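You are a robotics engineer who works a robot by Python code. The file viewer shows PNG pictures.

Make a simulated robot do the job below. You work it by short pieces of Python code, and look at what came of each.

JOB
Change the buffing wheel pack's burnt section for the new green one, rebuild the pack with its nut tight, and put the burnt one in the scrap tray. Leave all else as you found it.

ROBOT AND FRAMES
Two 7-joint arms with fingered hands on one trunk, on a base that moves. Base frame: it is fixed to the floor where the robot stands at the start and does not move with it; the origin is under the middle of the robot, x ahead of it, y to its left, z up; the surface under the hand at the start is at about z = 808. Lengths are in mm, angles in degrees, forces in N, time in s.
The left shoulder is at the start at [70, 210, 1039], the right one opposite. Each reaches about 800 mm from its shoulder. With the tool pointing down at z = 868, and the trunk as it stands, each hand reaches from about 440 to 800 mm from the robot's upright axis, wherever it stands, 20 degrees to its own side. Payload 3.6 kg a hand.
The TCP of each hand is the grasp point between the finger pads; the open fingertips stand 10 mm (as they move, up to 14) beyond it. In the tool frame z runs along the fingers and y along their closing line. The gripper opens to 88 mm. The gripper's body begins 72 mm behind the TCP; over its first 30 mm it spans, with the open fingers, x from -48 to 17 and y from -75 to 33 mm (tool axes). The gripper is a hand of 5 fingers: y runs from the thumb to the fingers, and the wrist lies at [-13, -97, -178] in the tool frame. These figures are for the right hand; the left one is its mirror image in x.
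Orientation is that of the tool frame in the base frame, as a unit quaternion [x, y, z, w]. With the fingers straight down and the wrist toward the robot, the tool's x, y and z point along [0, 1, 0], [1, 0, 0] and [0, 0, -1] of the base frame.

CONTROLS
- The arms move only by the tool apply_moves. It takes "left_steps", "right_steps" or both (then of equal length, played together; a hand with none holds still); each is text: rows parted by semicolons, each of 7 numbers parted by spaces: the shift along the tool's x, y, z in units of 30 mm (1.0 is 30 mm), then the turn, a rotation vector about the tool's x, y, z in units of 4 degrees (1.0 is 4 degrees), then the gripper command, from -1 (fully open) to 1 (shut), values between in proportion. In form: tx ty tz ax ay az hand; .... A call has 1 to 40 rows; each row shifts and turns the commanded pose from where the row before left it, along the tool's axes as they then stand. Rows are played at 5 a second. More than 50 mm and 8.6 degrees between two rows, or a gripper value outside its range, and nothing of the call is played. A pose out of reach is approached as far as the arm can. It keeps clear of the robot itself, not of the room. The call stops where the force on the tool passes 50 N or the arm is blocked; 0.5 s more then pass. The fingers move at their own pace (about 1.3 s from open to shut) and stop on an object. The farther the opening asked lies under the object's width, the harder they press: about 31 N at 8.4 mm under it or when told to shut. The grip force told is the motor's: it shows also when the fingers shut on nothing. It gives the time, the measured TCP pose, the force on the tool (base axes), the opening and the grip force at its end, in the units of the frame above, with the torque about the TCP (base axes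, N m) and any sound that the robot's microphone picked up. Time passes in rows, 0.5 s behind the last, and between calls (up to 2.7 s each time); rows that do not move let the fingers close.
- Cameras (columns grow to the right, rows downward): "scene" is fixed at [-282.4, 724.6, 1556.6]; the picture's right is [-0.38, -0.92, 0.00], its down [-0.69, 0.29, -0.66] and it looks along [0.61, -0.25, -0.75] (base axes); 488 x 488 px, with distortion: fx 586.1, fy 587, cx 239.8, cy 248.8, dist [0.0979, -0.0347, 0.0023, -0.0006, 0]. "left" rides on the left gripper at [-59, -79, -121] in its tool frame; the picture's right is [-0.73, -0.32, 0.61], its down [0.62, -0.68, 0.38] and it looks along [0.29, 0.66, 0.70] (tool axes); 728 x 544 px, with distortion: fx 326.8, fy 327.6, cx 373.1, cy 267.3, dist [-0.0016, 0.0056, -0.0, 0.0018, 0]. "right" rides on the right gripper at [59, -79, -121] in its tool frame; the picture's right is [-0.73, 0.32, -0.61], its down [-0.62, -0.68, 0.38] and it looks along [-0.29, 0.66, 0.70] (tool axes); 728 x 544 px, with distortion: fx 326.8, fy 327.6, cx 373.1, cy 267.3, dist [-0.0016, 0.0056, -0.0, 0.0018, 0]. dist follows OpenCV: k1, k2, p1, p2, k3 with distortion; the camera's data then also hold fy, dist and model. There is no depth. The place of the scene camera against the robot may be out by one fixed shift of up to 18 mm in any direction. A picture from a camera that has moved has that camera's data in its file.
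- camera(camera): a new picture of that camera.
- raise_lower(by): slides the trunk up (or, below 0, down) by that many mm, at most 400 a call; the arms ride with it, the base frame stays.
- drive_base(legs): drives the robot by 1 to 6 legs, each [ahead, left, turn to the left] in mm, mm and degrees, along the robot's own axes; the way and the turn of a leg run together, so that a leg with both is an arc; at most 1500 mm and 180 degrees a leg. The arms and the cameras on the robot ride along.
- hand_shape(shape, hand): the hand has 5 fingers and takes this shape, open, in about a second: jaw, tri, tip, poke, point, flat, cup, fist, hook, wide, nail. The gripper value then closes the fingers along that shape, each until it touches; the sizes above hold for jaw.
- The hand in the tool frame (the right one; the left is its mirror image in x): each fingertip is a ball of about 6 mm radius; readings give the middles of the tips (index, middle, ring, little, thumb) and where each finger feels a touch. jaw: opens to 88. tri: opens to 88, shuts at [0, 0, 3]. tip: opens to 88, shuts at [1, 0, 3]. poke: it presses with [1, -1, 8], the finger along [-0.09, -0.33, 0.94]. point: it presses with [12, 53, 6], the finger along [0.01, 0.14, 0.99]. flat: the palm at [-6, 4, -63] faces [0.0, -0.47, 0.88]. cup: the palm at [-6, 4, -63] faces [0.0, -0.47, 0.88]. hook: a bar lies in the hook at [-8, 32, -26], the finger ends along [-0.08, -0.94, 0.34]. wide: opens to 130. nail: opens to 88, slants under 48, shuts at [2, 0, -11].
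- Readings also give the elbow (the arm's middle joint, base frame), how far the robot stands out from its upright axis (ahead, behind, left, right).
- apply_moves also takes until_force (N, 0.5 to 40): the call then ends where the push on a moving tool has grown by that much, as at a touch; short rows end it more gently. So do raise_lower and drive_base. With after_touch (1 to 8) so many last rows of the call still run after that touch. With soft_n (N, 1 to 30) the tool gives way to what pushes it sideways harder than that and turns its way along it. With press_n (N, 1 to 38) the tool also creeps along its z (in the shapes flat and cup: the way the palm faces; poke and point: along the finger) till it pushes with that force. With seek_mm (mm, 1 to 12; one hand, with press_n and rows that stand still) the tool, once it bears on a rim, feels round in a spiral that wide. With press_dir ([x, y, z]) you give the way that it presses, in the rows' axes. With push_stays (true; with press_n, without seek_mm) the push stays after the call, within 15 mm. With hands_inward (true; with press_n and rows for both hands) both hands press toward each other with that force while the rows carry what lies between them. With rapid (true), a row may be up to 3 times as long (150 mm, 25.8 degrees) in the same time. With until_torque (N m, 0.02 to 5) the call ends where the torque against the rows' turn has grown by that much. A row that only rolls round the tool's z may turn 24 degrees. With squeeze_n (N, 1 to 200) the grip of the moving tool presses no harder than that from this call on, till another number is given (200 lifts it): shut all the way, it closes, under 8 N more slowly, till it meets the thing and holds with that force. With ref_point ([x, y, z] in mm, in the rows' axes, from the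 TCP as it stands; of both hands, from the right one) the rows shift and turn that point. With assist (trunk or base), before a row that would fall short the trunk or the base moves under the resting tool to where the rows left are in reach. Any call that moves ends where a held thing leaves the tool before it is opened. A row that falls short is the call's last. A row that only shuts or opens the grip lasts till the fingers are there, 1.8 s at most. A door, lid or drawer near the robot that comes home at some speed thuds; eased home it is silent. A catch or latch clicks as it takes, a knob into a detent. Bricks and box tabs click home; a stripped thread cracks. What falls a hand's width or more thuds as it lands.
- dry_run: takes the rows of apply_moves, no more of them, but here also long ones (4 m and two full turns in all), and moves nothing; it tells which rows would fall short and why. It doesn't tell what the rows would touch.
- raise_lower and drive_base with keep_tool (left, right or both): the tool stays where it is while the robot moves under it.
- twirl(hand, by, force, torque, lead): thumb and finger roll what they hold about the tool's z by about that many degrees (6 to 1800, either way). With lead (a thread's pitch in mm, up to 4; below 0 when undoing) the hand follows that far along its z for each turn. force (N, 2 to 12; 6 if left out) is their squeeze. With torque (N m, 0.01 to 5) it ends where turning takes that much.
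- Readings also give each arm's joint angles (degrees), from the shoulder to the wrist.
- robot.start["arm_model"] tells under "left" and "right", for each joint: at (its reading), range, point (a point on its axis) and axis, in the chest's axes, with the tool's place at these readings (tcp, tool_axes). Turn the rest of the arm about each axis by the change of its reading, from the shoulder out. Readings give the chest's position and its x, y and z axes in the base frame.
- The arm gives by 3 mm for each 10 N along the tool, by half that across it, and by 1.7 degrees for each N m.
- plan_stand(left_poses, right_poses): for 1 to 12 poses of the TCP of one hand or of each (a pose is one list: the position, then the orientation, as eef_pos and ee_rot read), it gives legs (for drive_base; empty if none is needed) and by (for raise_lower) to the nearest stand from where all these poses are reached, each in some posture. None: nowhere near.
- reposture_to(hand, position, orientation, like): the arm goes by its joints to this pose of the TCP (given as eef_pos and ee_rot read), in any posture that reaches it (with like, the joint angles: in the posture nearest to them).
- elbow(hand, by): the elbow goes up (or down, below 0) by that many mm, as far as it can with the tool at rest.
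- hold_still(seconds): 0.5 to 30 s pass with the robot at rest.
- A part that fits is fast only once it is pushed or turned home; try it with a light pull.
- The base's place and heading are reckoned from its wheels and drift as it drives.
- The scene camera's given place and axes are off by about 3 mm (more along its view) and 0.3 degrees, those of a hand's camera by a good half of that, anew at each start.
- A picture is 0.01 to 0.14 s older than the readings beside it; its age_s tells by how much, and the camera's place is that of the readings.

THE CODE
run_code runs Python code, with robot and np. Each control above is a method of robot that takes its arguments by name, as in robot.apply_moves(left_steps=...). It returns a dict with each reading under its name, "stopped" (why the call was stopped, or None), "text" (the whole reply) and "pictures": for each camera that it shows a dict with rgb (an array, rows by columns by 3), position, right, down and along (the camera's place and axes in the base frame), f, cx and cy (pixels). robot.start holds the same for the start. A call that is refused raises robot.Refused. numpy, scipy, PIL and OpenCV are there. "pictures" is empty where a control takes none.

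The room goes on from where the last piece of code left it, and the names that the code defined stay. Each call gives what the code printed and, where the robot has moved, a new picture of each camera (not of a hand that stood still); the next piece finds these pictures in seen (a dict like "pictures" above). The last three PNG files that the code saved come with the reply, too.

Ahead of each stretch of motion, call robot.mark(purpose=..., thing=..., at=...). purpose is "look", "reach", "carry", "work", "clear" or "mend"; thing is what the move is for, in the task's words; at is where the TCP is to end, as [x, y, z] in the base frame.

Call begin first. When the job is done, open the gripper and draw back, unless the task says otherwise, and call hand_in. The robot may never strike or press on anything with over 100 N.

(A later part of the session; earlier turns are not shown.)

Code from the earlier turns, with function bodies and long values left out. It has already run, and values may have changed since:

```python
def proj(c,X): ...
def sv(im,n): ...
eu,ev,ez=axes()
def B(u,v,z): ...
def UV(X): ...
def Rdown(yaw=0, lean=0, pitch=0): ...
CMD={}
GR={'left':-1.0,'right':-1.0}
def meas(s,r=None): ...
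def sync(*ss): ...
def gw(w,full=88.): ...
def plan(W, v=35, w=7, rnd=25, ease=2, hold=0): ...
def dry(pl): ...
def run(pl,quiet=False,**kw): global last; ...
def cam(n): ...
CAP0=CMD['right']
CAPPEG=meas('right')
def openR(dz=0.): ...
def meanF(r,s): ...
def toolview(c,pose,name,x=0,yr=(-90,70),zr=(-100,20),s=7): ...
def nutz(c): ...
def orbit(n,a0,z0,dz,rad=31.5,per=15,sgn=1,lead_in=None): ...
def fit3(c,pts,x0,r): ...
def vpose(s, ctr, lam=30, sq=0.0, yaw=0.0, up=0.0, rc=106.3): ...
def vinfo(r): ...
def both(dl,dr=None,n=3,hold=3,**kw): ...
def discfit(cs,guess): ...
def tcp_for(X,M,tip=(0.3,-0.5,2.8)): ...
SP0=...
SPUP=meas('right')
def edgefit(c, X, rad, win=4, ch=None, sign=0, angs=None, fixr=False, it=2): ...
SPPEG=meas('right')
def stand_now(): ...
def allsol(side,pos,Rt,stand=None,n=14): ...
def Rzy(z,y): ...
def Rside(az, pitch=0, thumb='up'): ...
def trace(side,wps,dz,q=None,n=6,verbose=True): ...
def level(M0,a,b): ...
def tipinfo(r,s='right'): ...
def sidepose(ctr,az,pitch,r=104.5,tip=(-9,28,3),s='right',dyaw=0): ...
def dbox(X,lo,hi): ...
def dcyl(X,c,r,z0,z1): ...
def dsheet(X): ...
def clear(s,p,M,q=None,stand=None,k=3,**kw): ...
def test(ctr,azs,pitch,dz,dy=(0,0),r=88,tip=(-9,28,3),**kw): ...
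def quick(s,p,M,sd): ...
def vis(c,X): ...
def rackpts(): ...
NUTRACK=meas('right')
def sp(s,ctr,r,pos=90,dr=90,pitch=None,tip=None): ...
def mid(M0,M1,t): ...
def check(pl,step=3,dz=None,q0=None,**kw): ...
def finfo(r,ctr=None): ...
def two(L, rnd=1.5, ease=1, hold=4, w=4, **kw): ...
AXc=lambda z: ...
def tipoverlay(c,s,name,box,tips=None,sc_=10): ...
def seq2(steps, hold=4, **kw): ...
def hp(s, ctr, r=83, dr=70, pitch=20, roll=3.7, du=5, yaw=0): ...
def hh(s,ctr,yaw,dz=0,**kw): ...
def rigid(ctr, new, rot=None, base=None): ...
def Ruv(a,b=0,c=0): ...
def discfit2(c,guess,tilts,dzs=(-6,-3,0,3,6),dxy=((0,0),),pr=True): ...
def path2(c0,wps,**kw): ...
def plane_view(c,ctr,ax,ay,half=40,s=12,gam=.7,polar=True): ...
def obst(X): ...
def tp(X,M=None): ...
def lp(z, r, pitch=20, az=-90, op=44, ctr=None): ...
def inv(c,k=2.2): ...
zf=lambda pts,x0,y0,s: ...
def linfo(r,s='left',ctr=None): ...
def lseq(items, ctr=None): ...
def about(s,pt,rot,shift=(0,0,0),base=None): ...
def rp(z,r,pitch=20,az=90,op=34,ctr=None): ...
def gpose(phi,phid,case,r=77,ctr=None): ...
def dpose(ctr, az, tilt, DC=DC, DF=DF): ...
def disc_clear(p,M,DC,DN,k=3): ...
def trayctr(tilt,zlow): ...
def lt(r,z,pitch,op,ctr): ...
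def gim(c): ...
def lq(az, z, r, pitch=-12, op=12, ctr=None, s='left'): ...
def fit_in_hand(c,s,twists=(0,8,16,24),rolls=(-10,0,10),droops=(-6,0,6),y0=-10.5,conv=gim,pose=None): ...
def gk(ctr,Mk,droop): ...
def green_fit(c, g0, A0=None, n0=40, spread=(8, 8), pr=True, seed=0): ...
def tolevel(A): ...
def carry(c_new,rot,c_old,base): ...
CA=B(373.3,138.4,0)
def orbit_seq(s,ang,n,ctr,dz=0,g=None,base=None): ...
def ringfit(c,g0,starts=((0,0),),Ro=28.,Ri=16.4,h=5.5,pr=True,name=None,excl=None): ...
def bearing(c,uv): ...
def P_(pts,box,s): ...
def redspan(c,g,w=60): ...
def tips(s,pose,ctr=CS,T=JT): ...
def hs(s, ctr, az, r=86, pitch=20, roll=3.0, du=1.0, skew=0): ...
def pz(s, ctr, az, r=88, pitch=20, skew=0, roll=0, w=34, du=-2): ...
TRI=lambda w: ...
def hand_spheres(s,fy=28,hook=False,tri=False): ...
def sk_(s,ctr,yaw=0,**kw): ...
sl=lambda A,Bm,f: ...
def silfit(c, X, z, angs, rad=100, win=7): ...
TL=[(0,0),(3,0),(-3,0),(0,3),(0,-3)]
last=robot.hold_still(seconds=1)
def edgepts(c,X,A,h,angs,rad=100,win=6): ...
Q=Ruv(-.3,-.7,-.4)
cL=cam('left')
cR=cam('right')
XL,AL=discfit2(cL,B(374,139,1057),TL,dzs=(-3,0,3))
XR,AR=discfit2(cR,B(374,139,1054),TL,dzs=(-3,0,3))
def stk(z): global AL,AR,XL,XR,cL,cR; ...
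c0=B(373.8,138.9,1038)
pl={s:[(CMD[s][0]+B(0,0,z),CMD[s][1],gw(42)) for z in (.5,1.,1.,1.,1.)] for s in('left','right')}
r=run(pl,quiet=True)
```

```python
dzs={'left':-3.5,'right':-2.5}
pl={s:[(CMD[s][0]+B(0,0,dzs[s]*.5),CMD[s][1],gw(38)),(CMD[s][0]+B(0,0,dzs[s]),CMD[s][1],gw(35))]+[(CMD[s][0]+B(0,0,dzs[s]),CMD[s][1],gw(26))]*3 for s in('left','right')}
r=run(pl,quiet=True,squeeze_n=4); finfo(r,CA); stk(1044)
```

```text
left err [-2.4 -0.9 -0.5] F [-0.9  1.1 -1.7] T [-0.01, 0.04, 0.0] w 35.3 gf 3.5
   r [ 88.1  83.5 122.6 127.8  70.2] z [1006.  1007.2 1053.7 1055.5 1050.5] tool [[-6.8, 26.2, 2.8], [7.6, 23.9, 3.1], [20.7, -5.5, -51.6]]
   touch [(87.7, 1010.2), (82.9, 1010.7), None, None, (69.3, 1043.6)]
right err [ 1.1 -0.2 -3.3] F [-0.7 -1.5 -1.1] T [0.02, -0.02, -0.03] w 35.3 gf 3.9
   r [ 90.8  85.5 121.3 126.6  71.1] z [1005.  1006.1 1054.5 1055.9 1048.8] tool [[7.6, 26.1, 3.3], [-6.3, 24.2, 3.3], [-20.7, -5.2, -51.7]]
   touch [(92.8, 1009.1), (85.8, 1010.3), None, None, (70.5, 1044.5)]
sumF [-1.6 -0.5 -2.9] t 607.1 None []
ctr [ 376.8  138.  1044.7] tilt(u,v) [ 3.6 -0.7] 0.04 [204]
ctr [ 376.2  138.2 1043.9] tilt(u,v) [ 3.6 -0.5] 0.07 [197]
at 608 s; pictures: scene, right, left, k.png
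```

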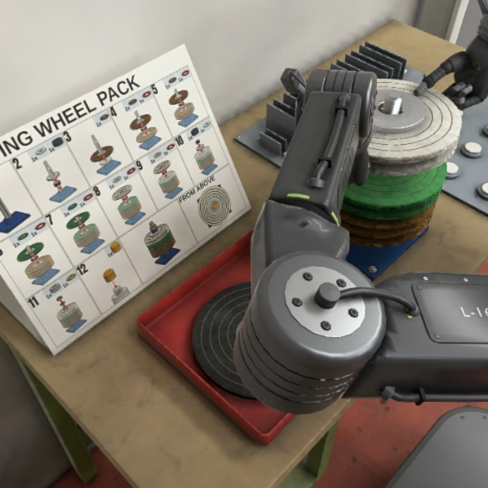

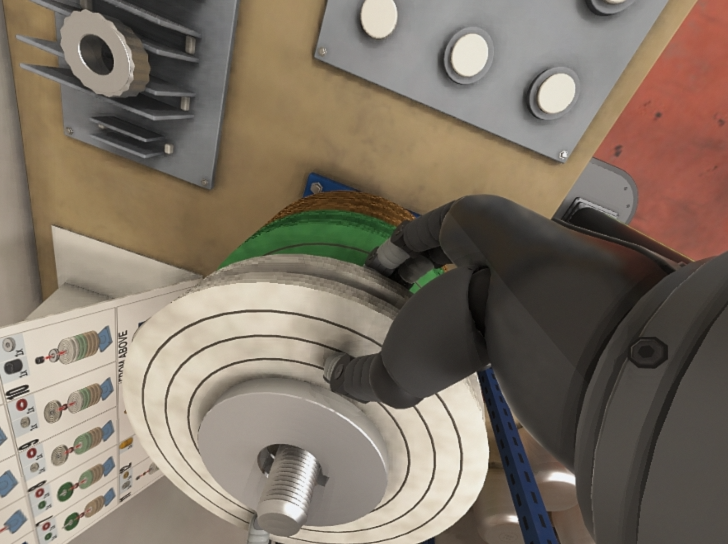

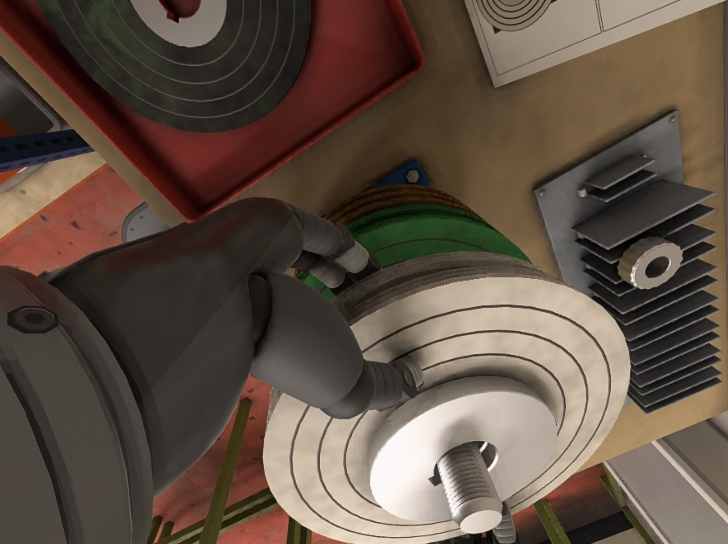

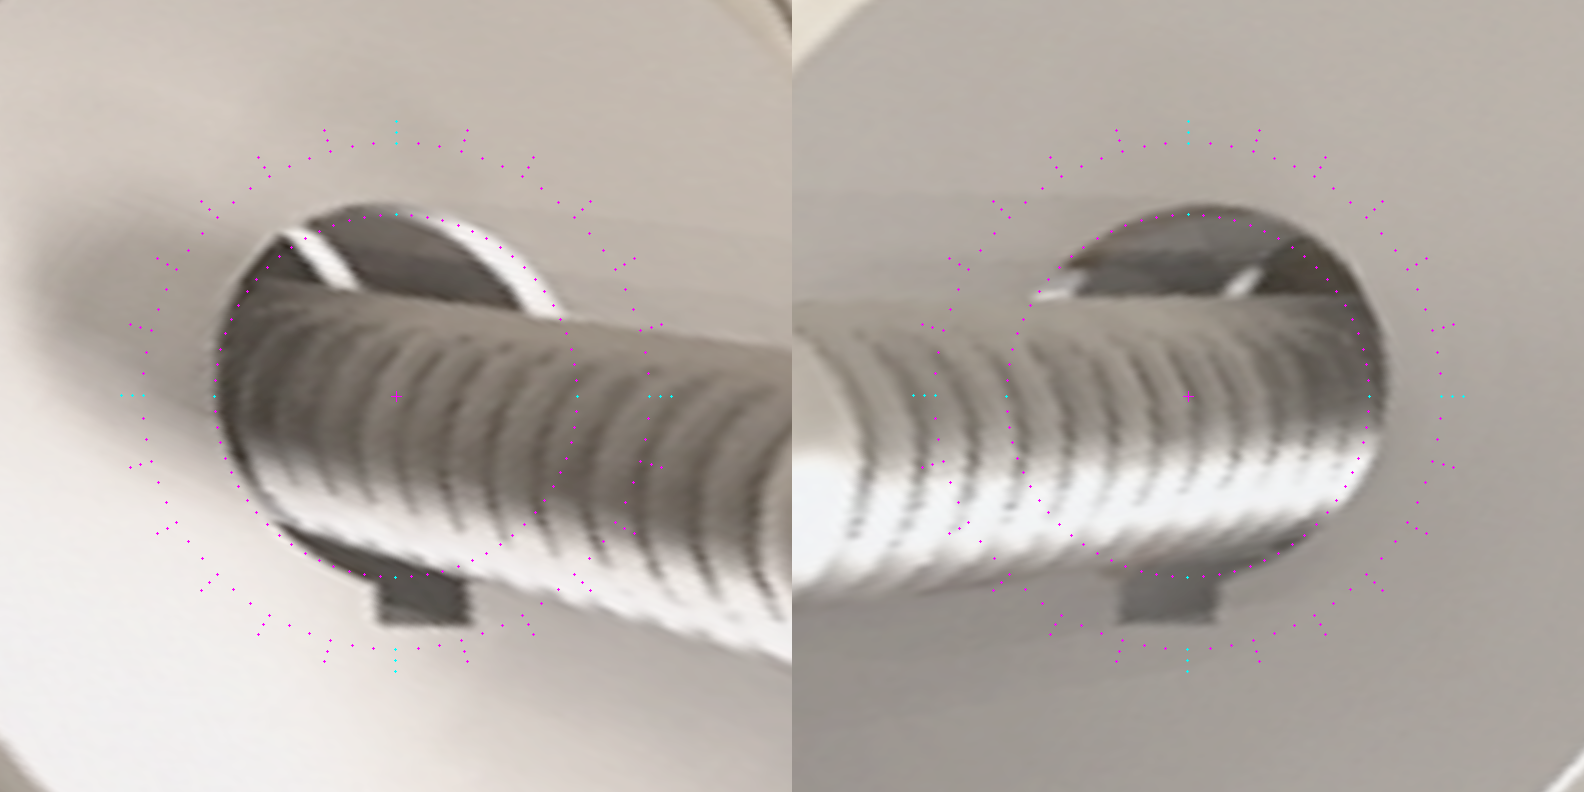

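```python
c0=B(374.4,138.6,1018)
pl=path2(c0,[(c0+B(-.5,0,.8),Ruv(-.5,-4.,0),2)],w=1.,ease=1,hold=3)
r=run(pl,quiet=True); finfo(r,CA); stk(1045)
```

```text
left err [-0.7 -0.7 -1.4] F [-0.6 -0.5 -3.8] T [-0.06, 0.01, -0.04] w 35.5 gf 4.2
   r [ 88.5  84.1 123.  128.4  69.2] z [1005.9 1004.8 1051.1 1052.1 1048.8] tool [[-6.8, 26.2, 2.8], [8.0, 25.5, 3.0], [20.7, -5.5, -51.6]]
   touch [(87.2, 1010.7), (83.5, 1009.3), None, None, (70.4, 1043.8)]
right err [ 1.3  0.  -2. ] F [-0.3  0.4 -3.4] T [0.04, 0.01, -0.02] w 35.8 gf 3.8
   r [ 90.7  85.4 121.9 127.4  70.7] z [1006.3 1006.8 1054.3 1054.8 1051.3] tool [[7.1, 27.5, 3.6], [-6.9, 25.3, 3.5], [-20.7, -5.2, -51.7]]
   touch [(93.5, 1011.3), (84.5, 1011.1), None, None, (70.0, 1045.7)]
sumF [-0.9 -0.1 -7.2] t 611.6 None []
ctr [ 375.9  139.2 1045.2] tilt(u,v) [0.1 0.2] 0.07 [199]
ctr [ 375.3  137.5 1043.6] tilt(u,v) [-0.   0.4] 0.04 [202]
at 612 s; pictures: scene, right, left, k.png
```

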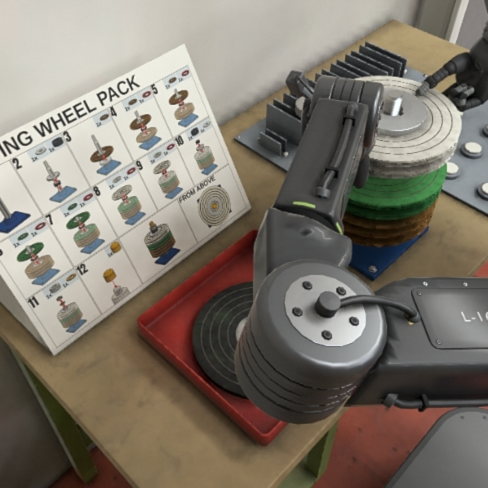

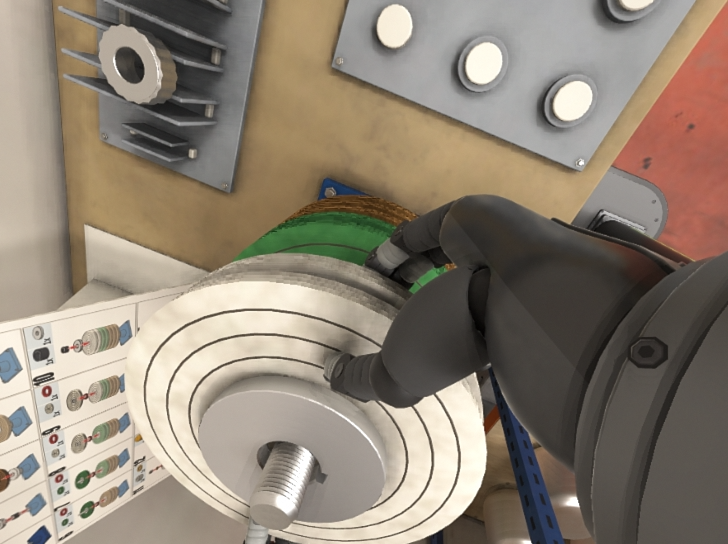

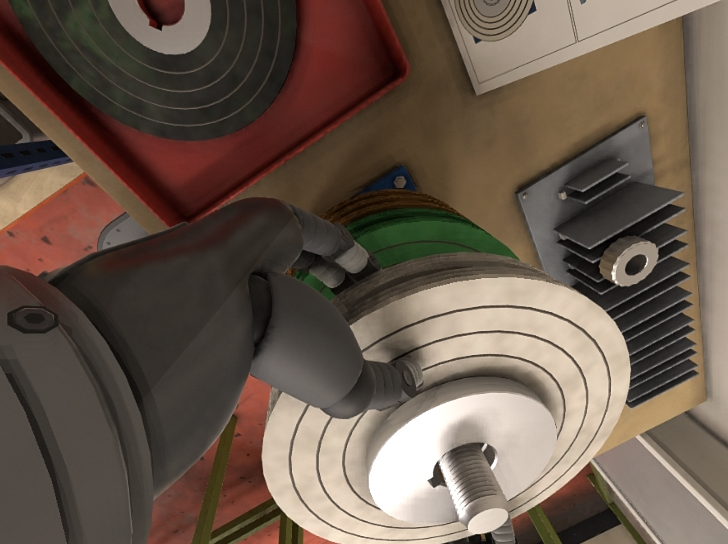

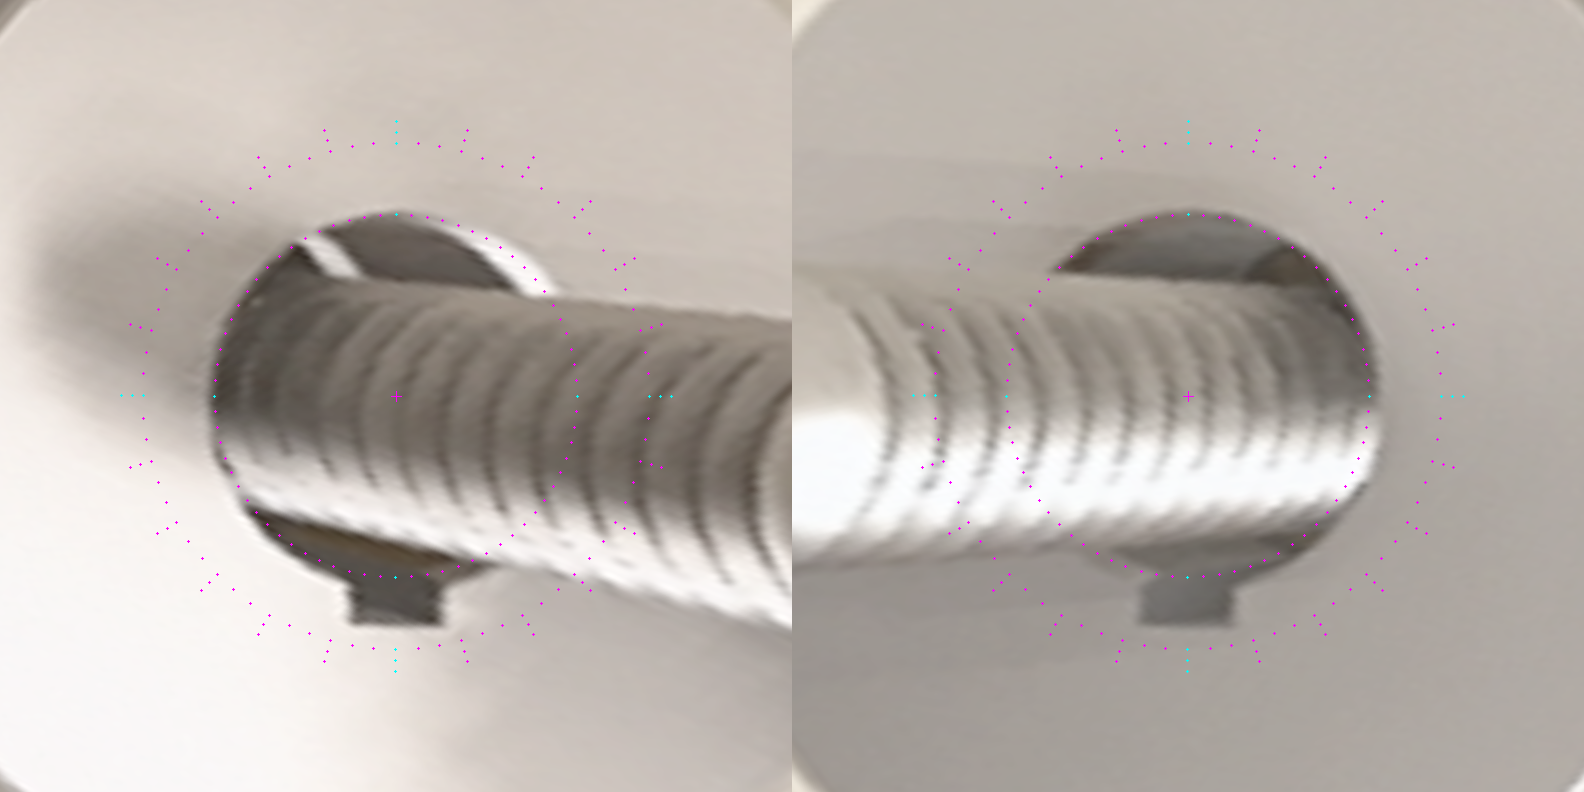

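```python
c0=B(374.4,138.6,1028)
pl=path2(c0,[(c0+B(-.6,0,-12),None,2.5)],ease=1,hold=3)
r=run(pl,quiet=True); finfo(r,CA); stk(1033)
```

```text
left err [-1.1 -1.3 -1.8] F [ 0.2 -0.4 -1.7] T [-0.05, 0.03, -0.04] w 35.2 gf 3.2
   r [ 87.8  83.9 122.8 128.3  69. ] z [ 993.5  993.8 1038.7 1039.7 1038.3] tool [[-6.8, 26.2, 2.8], [8.3, 24.3, 2.2], [20.7, -5.5, -51.6]]
   touch [(86.5, 997.0), (84.3, 998.9), None, None, (69.3, 1032.0)]
right err [-0.5  1.2 -2.3] F [ 0.3 -1.4 -1.3] T [0.03, -0.02, 0.01] w 35.1 gf 4.4
   r [ 88.7  84.  121.8 127.5  69.5] z [ 994.8  995.1 1041.9 1042.4 1038.3] tool [[6.6, 26.4, 3.9], [-7.2, 24.5, 3.7], [-20.7, -5.2, -51.7]]
   touch [(91.0, 1000.0), (83.9, 1000.0), None, None, (69.1, 1033.9)]
sumF [ 0.4 -1.8 -3. ] t 616.1 None []
ctr [ 374.6  138.6 1034. ] tilt(u,v) [ 1.4 -0.1] 0.06 [199]
ctr [ 374.6  138.1 1032.6] tilt(u,v) [1.4 0.2] 0.06 [202]
at 617 s; pictures: scene, right, left, k.png
```

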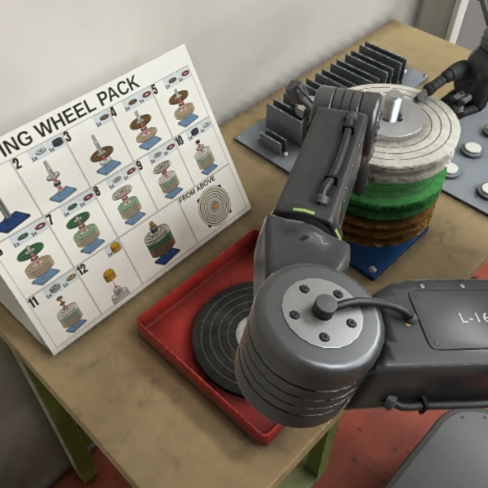

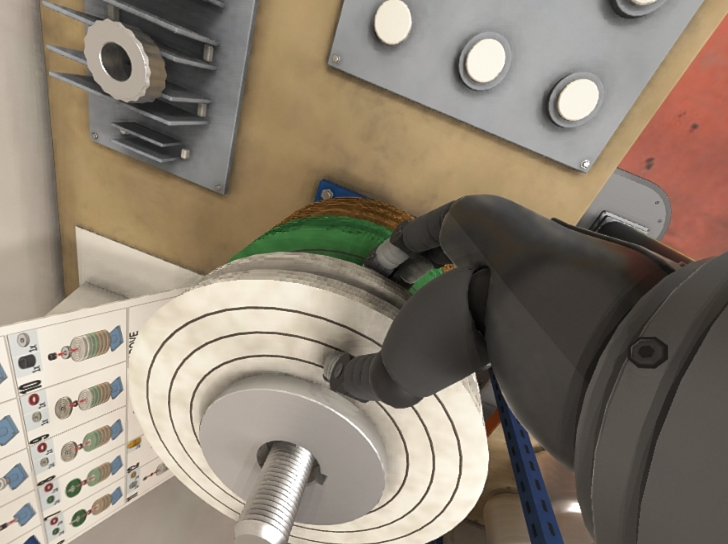

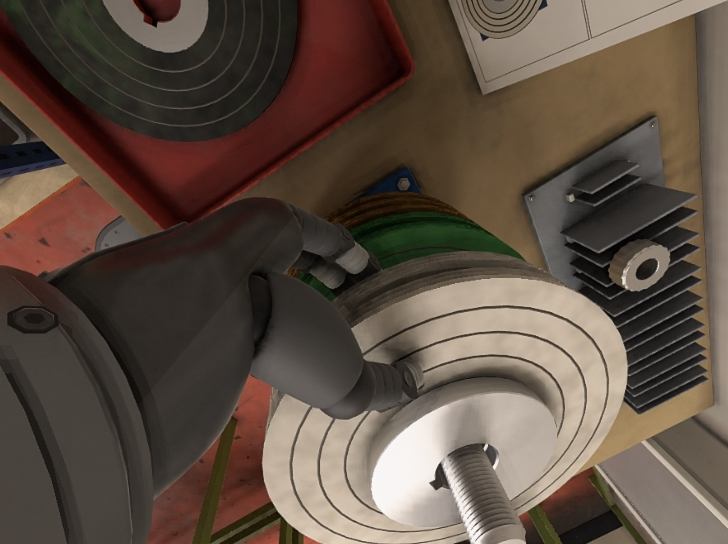

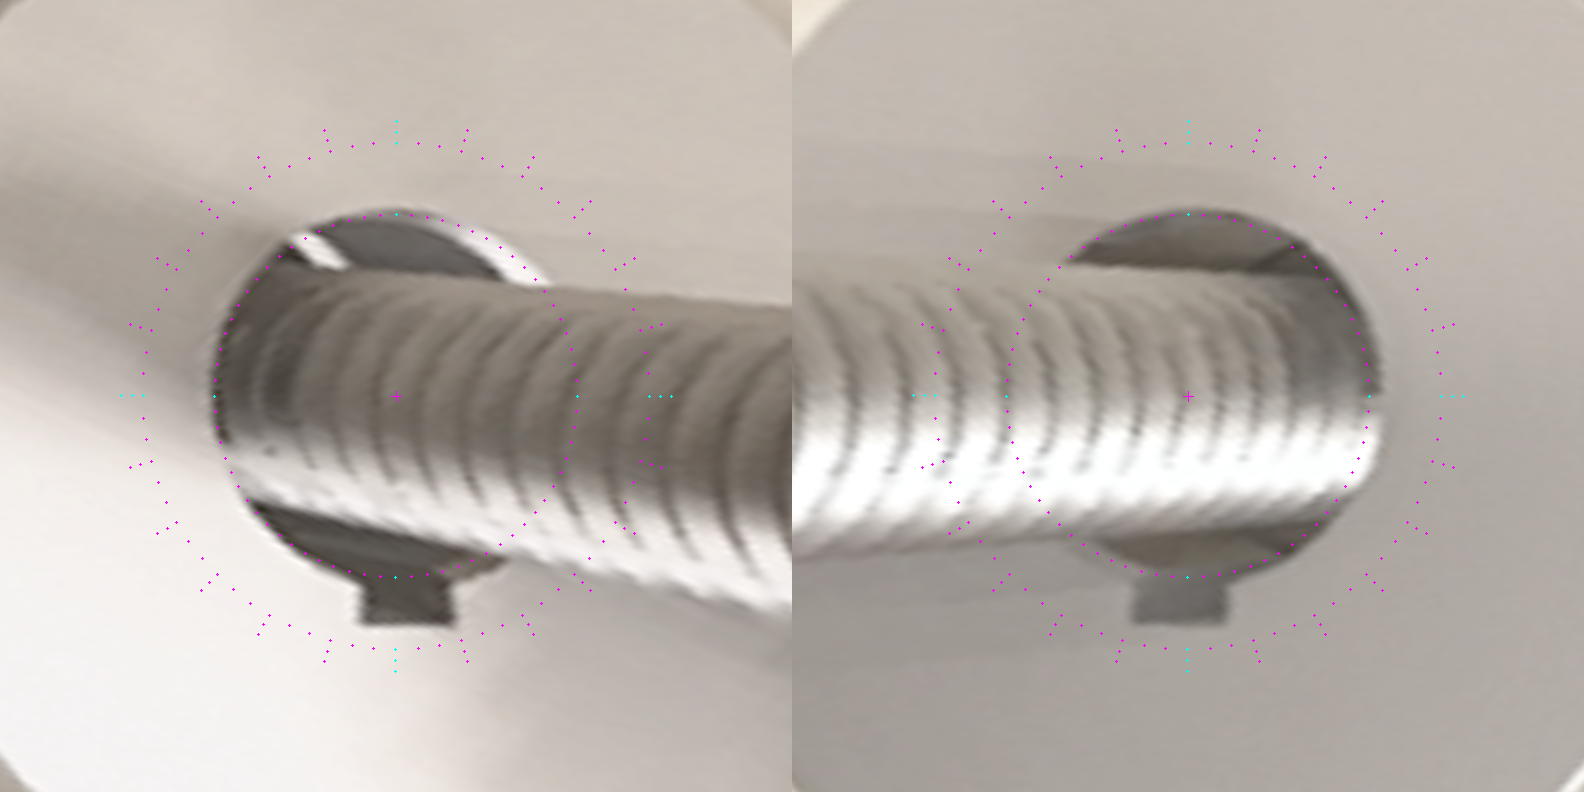

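```python
c0=B(374.4,138.6,1016)
pl=path2(c0,[(c0+B(0,-.5,-3),Ruv(0,-1.2,0),3),(c0+B(0,-.5,-11),Ruv(0,-1.2,0),3)],rnd=1,ease=1,hold=3)
r=run(pl,quiet=True); finfo(r,CA); stk(1022)
```

```text
left err [-0.2 -1.1 -1.6] F [ 0.4  0.  -2.5] T [-0.01, 0.0, -0.01] w 33.6 gf 4.2
   r [ 87.5  82.3 122.5 127.9  70.2] z [ 984.4  983.9 1027.  1027.8 1024.5] tool [[-7.6, 24.7, 2.6], [7.8, 22.9, 2.9], [20.7, -5.5, -51.6]]
   touch [(87.3, 987.9), (82.3, 987.9), None, None, (69.9, 1022.7)]
right err [ 0.4  0.8 -3. ] F [ 0.4 -1.1 -2. ] T [0.05, -0.01, -0.03] w 34.0 gf 3.7
   r [ 88.9  84.8 122.3 127.2  71. ] z [ 984.6  984.9 1029.3 1030.1 1024.3] tool [[7.4, 24.7, 4.3], [-6.0, 22.9, 3.3], [-20.7, -5.2, -51.7]]
   touch [(90.5, 988.6), (85.3, 989.6), None, None, (68.5, 1023.3)]
sumF [ 0.8 -1.1 -4.5] t 620.4 None []
ctr [ 372.7  140.3 1023. ] tilt(u,v) [ 1.2 -0. ] 0.05 [196]
ctr [ 374.   137.8 1020.7] tilt(u,v) [1.  0.2] 0.07 [203]
at 621 s; pictures: scene, right, left, k.png
```

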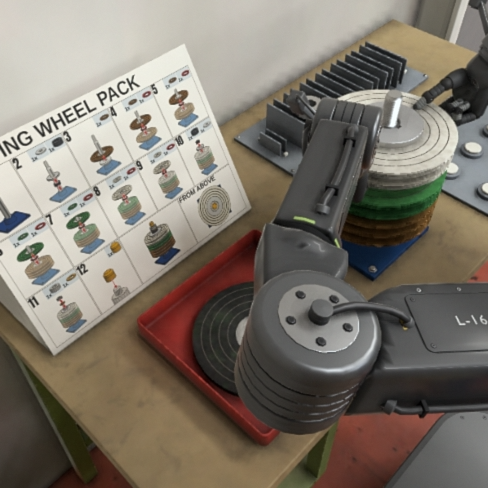

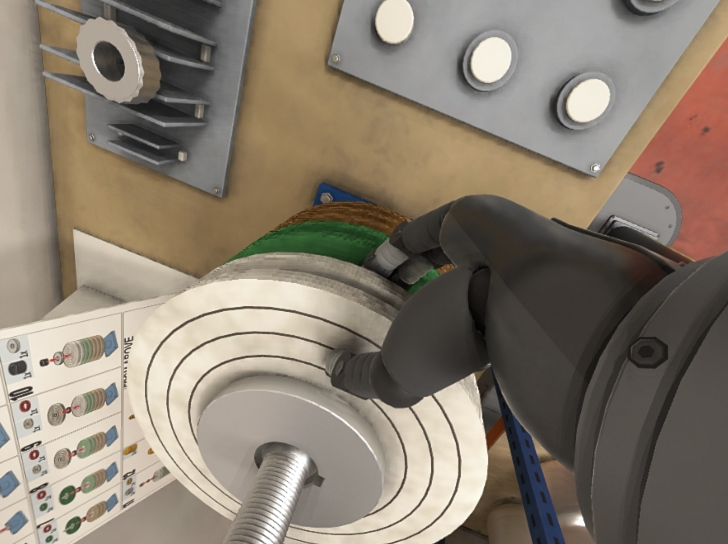

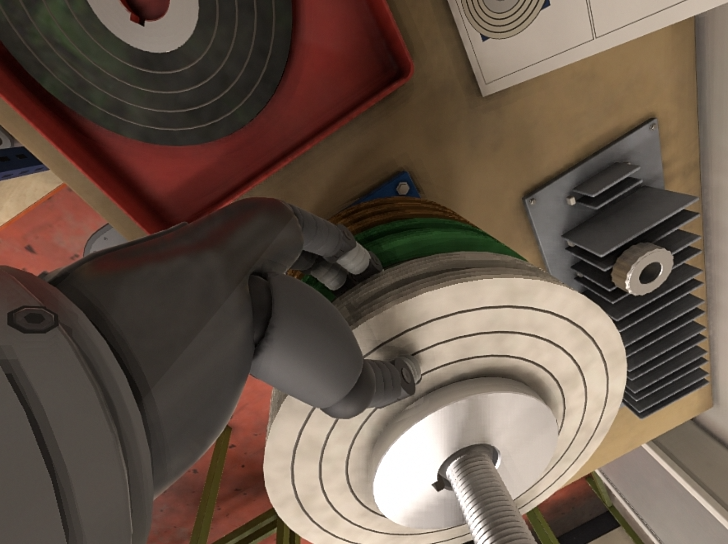

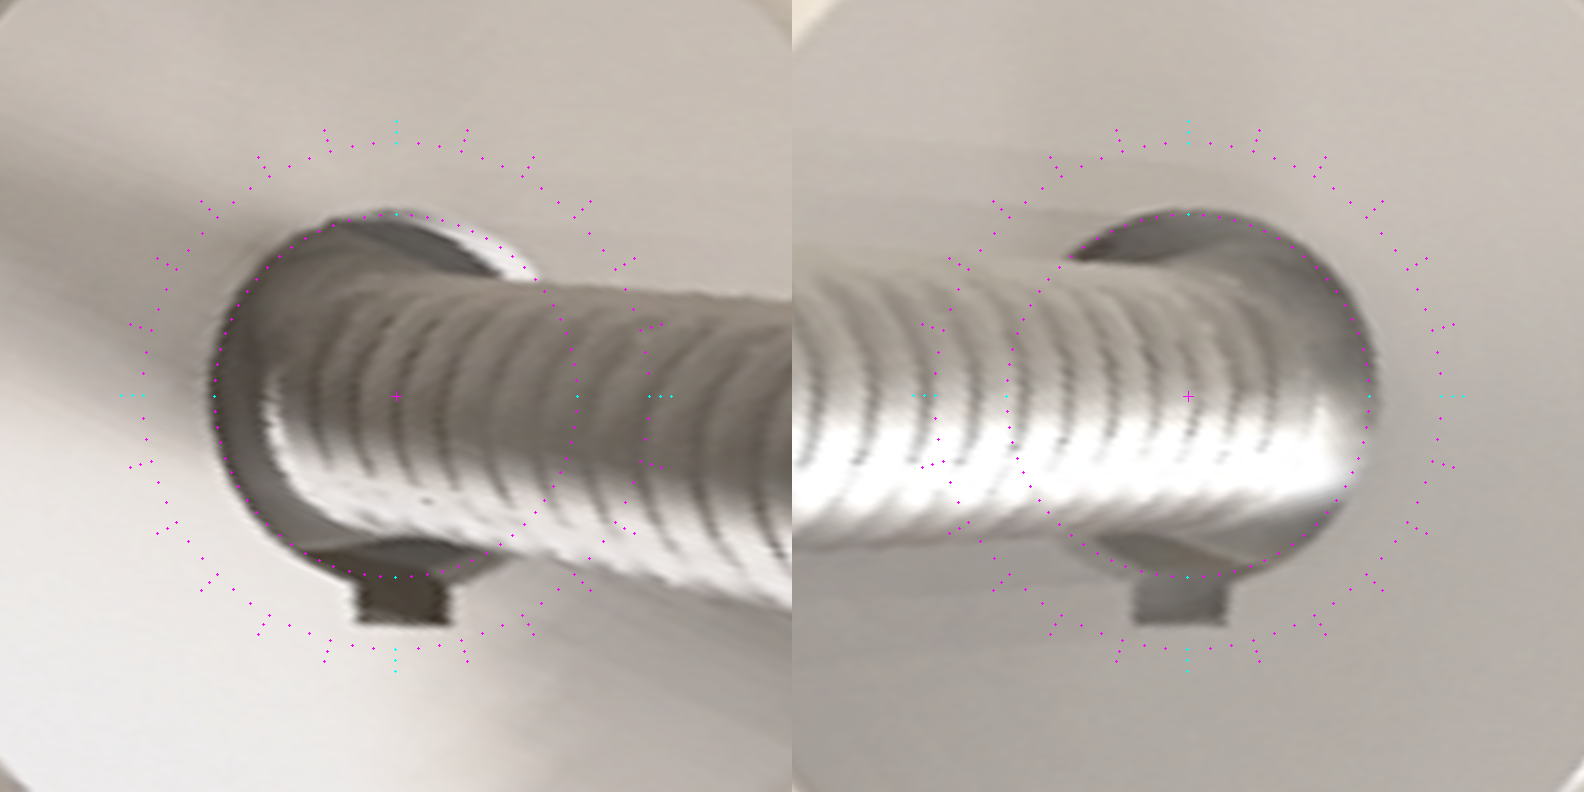

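```python
prof=[(982,85,0),(979.3,85,0),(976.8,85,0),(975.5,86,1),(974.5,88,1),(973.7,91,1),(973,94,1),(973,96.5,1),(973,99,1),(973,101.5,1),(973,104,1),(973.5,108,1),(975,116,1),(978,126,1),(980,132,1)]
pl={}
for s in('left','right'):
    p,M=CMD[s]; pm,Mm=meas(s); t=np.array(last[s+'_fingertips'])[:2].mean(0); X=pm+Mm@t
    d=(X-CA)*[1,1,0]; r0=np.linalg.norm(d); d/=r0; rows_=[]
    for i,(z,r_,o) in enumerate(prof):
        op=(38 if i==3 else 42) if o else None
        tt=np.array([t[0],op/2+6.5,3]) if o else t
        Xt=X+d*(r_-85)+B(5,0,0)*np.clip((r_-86)/12,0,1); Xt[2]=z-(.6 if r_>100 else 0)
        rows_.append((p+(Xt-M@tt)-(X-M@t),M,gw(42) if o else GR[s]))
    pl[s]=rows_
    print(s,r0,[UV(w[0]).round(1).tolist() for w in rows_[::2]])
d=dry(pl)
if 'every row' in d['text']:
    r=run(pl,quiet=True); finfo(r,CA); stk(1005)
```

```text
left 84.57469061946898 [[375.9, 218.0, 1006.7], [375.9, 218.0, 1001.5], [376.7, 219.9, 1002.8], [379.4, 225.9, 1001.3], [381.4, 230.9, 1001.3], [381.6, 235.9, 1000.7], [382.2, 247.8, 1002.7], [382.9, 263.8, 1007.7]]
right 86.60345687217097 [[365.4, 57.7, 1008.2], [365.4, 57.7, 1003.0], [366.5, 56.9, 1003.8], [368.6, 50.9, 1002.3], [369.9, 45.9, 1002.3], [369.5, 40.9, 1001.7], [368.7, 28.9, 1003.7], [367.5, 13.0, 1008.7]]
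{'left': 15, 'right': 15} every row is in reach
left fingertips at the last pose, as now bent (base frame): [[255.0, 401.0, 983.0], [242.0, 392.0, 983.0], [202.0, 415.0, 1026.0], [191.0, 413.0, 1027.0], [253.0, 384.0, 1024.0]]
right fingertips at the last pose, as now bent (base frame): [[344.0, 150.0, 983.0], [330.0, 150.0, 983.0], [310.0, 109.0, 1027.0], [301.0, 105.0, 1028.0], [332.0, 165.0, 1023.0]]
left err [ 0.9 -1.5 -0.8] F [ 0.2 -1.  -0.5] T [-0.0, -0.01, 0.02] w 42.2 gf 0.0
   r [134.6 129.  160.6 164.8 112.2] z [ 981.8  979.6 1026.2 1026.2 1032.1] tool [[-8.1, 27.1, 2.7], [6.8, 27.0, 3.5], [21.0, -6.8, -47.0]]
right err [-1.6 -0.  -2.3] F [ 0.6 -0.6  0.5] T [0.02, 0.03, 0.05] w 41.8 gf 0.1
   r [136.2 131.2 159.9 164.  114.2] z [ 983.   978.3 1026.5 1027.8 1030.9] tool [[6.4, 25.5, 2.1], [-6.8, 28.0, 4.0], [-21.1, -6.1, -46.2]]
sumF [ 0.9 -1.6  0. ] t 627.6 None []
ctr [ 374.   138.5 1004.9] tilt(u,v) [ 0.  -0.1] 0.04 [212]
ctr [ 375.1  135.2 1002. ] tilt(u,v) [-0.   0.2] 0.06 [205]
at 628 s; pictures: scene, right, left, k.png
```

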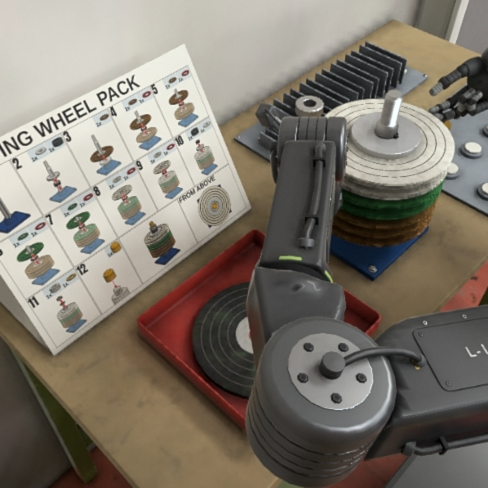

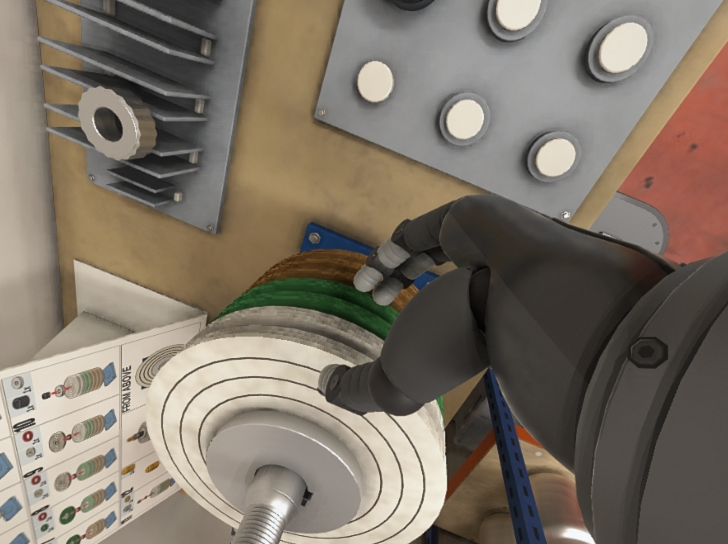

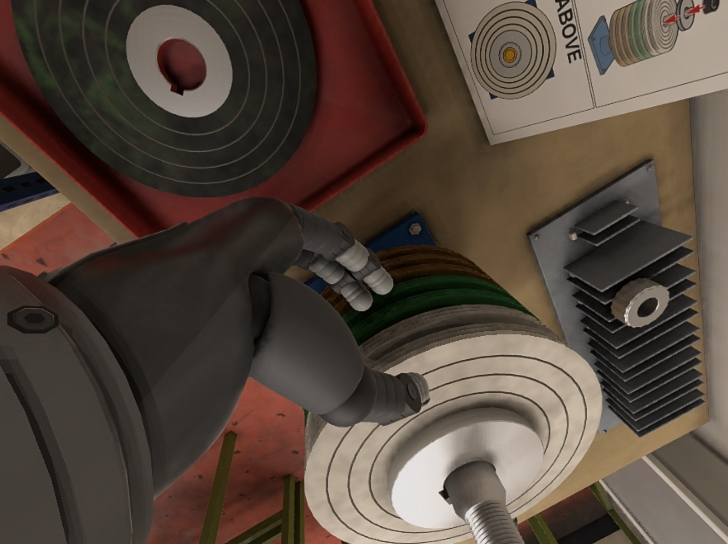

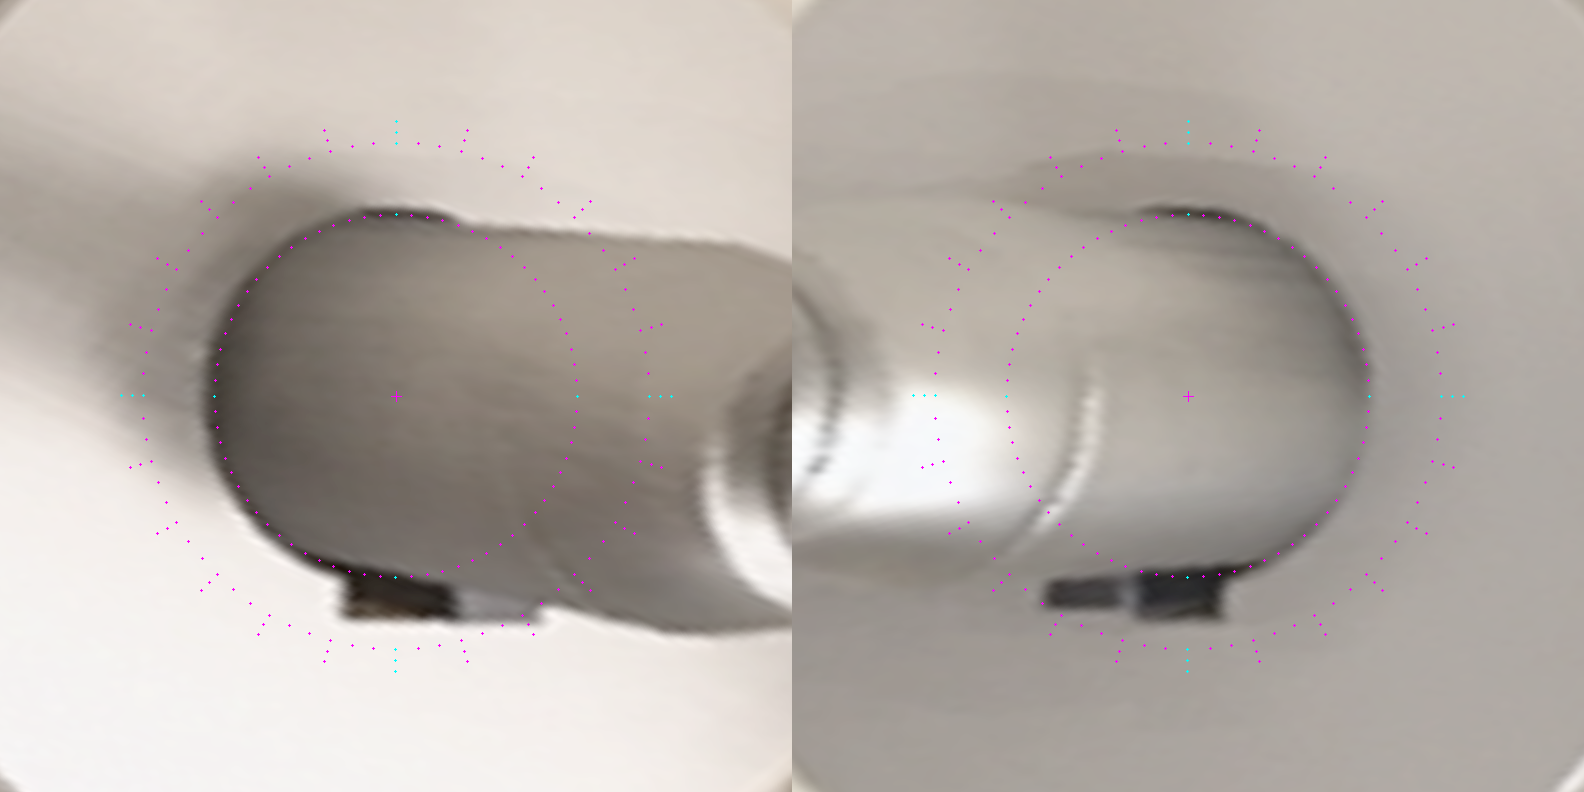

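```python
PACKTOP=1005
poses={'SPPEG':SPPEG,'SPUP':SPUP,'SP0':SP0,'NUTRACK':NUTRACK,'nutup':(B(373,137,1105),Rdown(0)),'nut-50':(B(373,137,1057),Rdown(-50)),'nut55':(B(373,137,1057),Rdown(55)),'CAPPEG':CAPPEG,'CAPUP':(CAP0[0]+[0,0,30],CAP0[1])}
for dz in (85,125,165):
    print('dz',dz)
    for n,P in poses.items(): print('  ',n,allsol('right',P[0],P[1],stand=(*stand_now()[:2],dz,0),n=10)[:2])
print(last['right_joint angles'],last['left_joint angles'])
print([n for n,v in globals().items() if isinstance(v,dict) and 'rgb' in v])
```

```text
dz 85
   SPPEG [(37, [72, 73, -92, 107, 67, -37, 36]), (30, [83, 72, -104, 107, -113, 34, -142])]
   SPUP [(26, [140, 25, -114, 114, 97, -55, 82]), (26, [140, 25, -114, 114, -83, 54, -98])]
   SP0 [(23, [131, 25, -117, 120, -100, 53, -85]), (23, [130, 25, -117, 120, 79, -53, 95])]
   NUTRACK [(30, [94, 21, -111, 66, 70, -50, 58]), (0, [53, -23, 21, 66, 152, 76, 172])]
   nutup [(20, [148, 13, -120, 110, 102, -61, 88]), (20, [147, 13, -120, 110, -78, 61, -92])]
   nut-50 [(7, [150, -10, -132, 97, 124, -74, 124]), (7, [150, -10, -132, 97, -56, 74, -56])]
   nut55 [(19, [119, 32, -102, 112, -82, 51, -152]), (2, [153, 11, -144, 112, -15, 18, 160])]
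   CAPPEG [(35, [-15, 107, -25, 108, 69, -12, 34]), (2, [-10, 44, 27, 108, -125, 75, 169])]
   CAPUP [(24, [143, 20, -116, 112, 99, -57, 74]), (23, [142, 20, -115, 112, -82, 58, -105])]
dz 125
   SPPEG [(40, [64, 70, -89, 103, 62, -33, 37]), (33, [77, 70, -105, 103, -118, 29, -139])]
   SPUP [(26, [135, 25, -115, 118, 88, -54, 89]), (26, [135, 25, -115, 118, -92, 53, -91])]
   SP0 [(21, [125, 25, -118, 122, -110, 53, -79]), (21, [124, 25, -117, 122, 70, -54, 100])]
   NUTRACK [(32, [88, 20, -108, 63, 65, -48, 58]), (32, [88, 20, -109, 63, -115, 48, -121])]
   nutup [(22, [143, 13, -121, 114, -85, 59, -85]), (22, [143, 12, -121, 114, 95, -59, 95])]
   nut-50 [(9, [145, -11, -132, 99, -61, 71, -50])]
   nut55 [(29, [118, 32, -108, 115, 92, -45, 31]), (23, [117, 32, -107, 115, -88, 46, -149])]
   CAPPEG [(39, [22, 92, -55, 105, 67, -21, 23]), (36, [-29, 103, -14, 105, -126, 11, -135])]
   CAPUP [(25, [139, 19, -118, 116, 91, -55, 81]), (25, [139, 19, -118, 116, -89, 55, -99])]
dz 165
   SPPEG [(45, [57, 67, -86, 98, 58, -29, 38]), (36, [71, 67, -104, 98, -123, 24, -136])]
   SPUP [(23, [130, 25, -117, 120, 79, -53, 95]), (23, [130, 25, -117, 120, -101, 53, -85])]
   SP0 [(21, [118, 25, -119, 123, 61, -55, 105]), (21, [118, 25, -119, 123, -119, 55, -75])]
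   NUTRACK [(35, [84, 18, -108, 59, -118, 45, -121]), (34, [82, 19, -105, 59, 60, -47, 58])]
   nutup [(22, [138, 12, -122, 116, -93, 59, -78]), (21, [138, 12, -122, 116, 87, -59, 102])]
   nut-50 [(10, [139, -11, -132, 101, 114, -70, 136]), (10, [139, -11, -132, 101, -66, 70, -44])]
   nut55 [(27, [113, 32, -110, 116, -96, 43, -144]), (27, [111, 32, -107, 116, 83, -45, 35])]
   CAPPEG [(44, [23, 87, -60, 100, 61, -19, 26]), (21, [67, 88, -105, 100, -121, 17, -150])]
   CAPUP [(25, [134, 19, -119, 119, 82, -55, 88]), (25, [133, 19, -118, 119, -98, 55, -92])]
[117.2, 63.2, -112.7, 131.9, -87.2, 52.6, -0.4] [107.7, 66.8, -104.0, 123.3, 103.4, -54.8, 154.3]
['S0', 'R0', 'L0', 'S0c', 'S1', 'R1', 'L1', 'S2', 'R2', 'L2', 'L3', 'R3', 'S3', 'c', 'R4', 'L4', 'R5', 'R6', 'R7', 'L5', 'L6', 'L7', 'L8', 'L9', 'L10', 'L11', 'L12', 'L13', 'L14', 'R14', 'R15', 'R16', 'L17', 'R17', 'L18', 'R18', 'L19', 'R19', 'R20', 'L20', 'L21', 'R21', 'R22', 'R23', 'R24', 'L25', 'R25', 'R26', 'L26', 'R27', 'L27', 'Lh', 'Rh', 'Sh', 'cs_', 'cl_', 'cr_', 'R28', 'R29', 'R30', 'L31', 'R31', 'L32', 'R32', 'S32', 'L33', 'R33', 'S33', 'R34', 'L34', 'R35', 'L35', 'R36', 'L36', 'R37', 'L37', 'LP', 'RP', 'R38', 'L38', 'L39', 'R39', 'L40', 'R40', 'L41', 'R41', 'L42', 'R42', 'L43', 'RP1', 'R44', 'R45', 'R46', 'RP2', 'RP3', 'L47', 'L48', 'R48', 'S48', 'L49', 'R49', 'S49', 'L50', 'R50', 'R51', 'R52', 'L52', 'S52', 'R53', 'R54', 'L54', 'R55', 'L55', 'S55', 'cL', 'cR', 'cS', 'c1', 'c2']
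at 628 s; pictures: none, as the robot has not moved
```

```python
sync()
LO=sidepose(np.r_[CA[:2],1035],-86,2,r=172,s='left',tip=(0,0,0))
cpos=LO[0]+LO[1]@np.array([-59,-79,-121.]); cc=dict(cL); cc.update(position=cpos,right=LO[1]@np.array([-.73,-.32,.61]),down=LO[1]@np.array([.62,-.68,.38]),along=LO[1]@np.array([.29,.66,.70]))
print(UV(cpos),proj(cc,[B(373,138,z) for z in (1010,1050,1080,1110)]).round())
PRE=(SPPEG[0]+B(0,0,48),SPPEG[1])
pl_,Ml=CMD['left']; pr_,Mr_=CMD['right']
W={'left':[((pl_+LO[0])/2,sl(Ml,LO[1],.5),None),(*LO,None)],'right':[(B(405,-110,965),sl(Mr_,PRE[1],.55),gw(68)),(*PRE,gw(68))]}
pl=plan(W,v=30,w=8,rnd=60,hold=1); dry(pl); check(pl,step=3,tri=True,fy=40);
```

```text
[ 411.9  432.  1118.2] [[492. 361.]
 [520. 404.]
 [545. 443.]
 [575. 490.]]
{'left': 19, 'right': 19} every row is in reach
left fingertips at the last pose, as now bent (base frame): [[218.0, 428.0, 1008.0], [205.0, 422.0, 1008.0], [170.0, 459.0, 1043.0], [159.0, 459.0, 1044.0], [211.0, 424.0, 1063.0]]
right fingertips at the last pose, as now bent (base frame): [[486.0, 31.0, 872.0], [495.0, 20.0, 868.0], [479.0, -17.0, 915.0], [485.0, -26.0, 920.0], [445.0, -5.0, 872.0]]
l [ 381  268 1010] (21, [115, 68, -113, 122, 109, -51, 148]) [('pack', 'curl', 57), ('spindle', 'thumb', 120), ('tray', 'mid', 131)]
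l [ 377  276 1015] (22, [113, 71, -112, 121, 115, -52, 141]) [('pack', 'mid', 66), ('spindle', 'thumb', 132), ('tray', 'mid', 135)]
l [ 374  284 1020] (23, [110, 73, -108, 119, 120, -53, 135]) [('pack', 'mid', 72), ('tray', 'mid', 138), ('spindle', 'thumb', 143)]
l [ 369  293 1025] (25, [109, 75, -107, 117, 127, -55, 128]) [('pack', 'mid', 80), ('tray', 'mid', 143), ('spindle', 'thumb', 156)]
l [ 364  303 1031] (23, [105, 77, -104, 115, 133, -58, 121]) [('pack', 'mid', 87), ('tray', 'mid', 149), ('spindle', 'thumb', 170)]
l [ 361  310 1035] (21, [102, 78, -102, 113, 137, -60, 117]) [('pack', 'mid', 92), ('tray', 'mid', 152), ('spindle', 'mid', 176)]
l [ 361  310 1035] (21, [102, 78, -102, 113, 137, -60, 117]) [('pack', 'mid', 92), ('tray', 'mid', 152), ('spindle', 'mid', 176)]
r [375 -15 997] (13, [117, 65, -114, 128, -87, 55, -22]) [('pack', 'thumb', 64), ('spindle', 'thumb', 130), ('pegs', 'mid', 139)]
r [388 -57 983] (18, [116, 69, -115, 123, -88, 57, -52]) [('pack', 'thumb', 88), ('pegs', 'mid', 135), ('bench', 'mid', 150)]
r [401 -94 965] (22, [113, 71, -114, 119, -92, 57, -79]) [('pack', 'thumb', 118), ('pegs', 'mid', 130), ('bench', 'mid', 145)]
r [ 413 -129  936] (25, [104, 73, -109, 116, -98, 54, -104]) [('pegs', 'mid', 115), ('rack', 'mid', 130), ('bench', 'mid', 130)]
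r [ 424 -156  899] (30, [92, 74, -102, 112, -105, 47, -128]) [('pegs', 'mid', 90), ('rack', 'mid', 104), ('bench', 'mid', 104)]
r [ 432 -173  873] (27, [90, 75, -104, 110, -107, 40, -144]) [('pegs', 'mid', 72), ('bench', 'mid', 86), ('rack', 'mid', 91)]
r [ 432 -173  873] (27, [90, 75, -104, 110, -107, 40, -144]) [('pegs', 'mid', 72), ('bench', 'mid', 86), ('rack', 'mid', 91)]
at 628 s; pictures: scene
```

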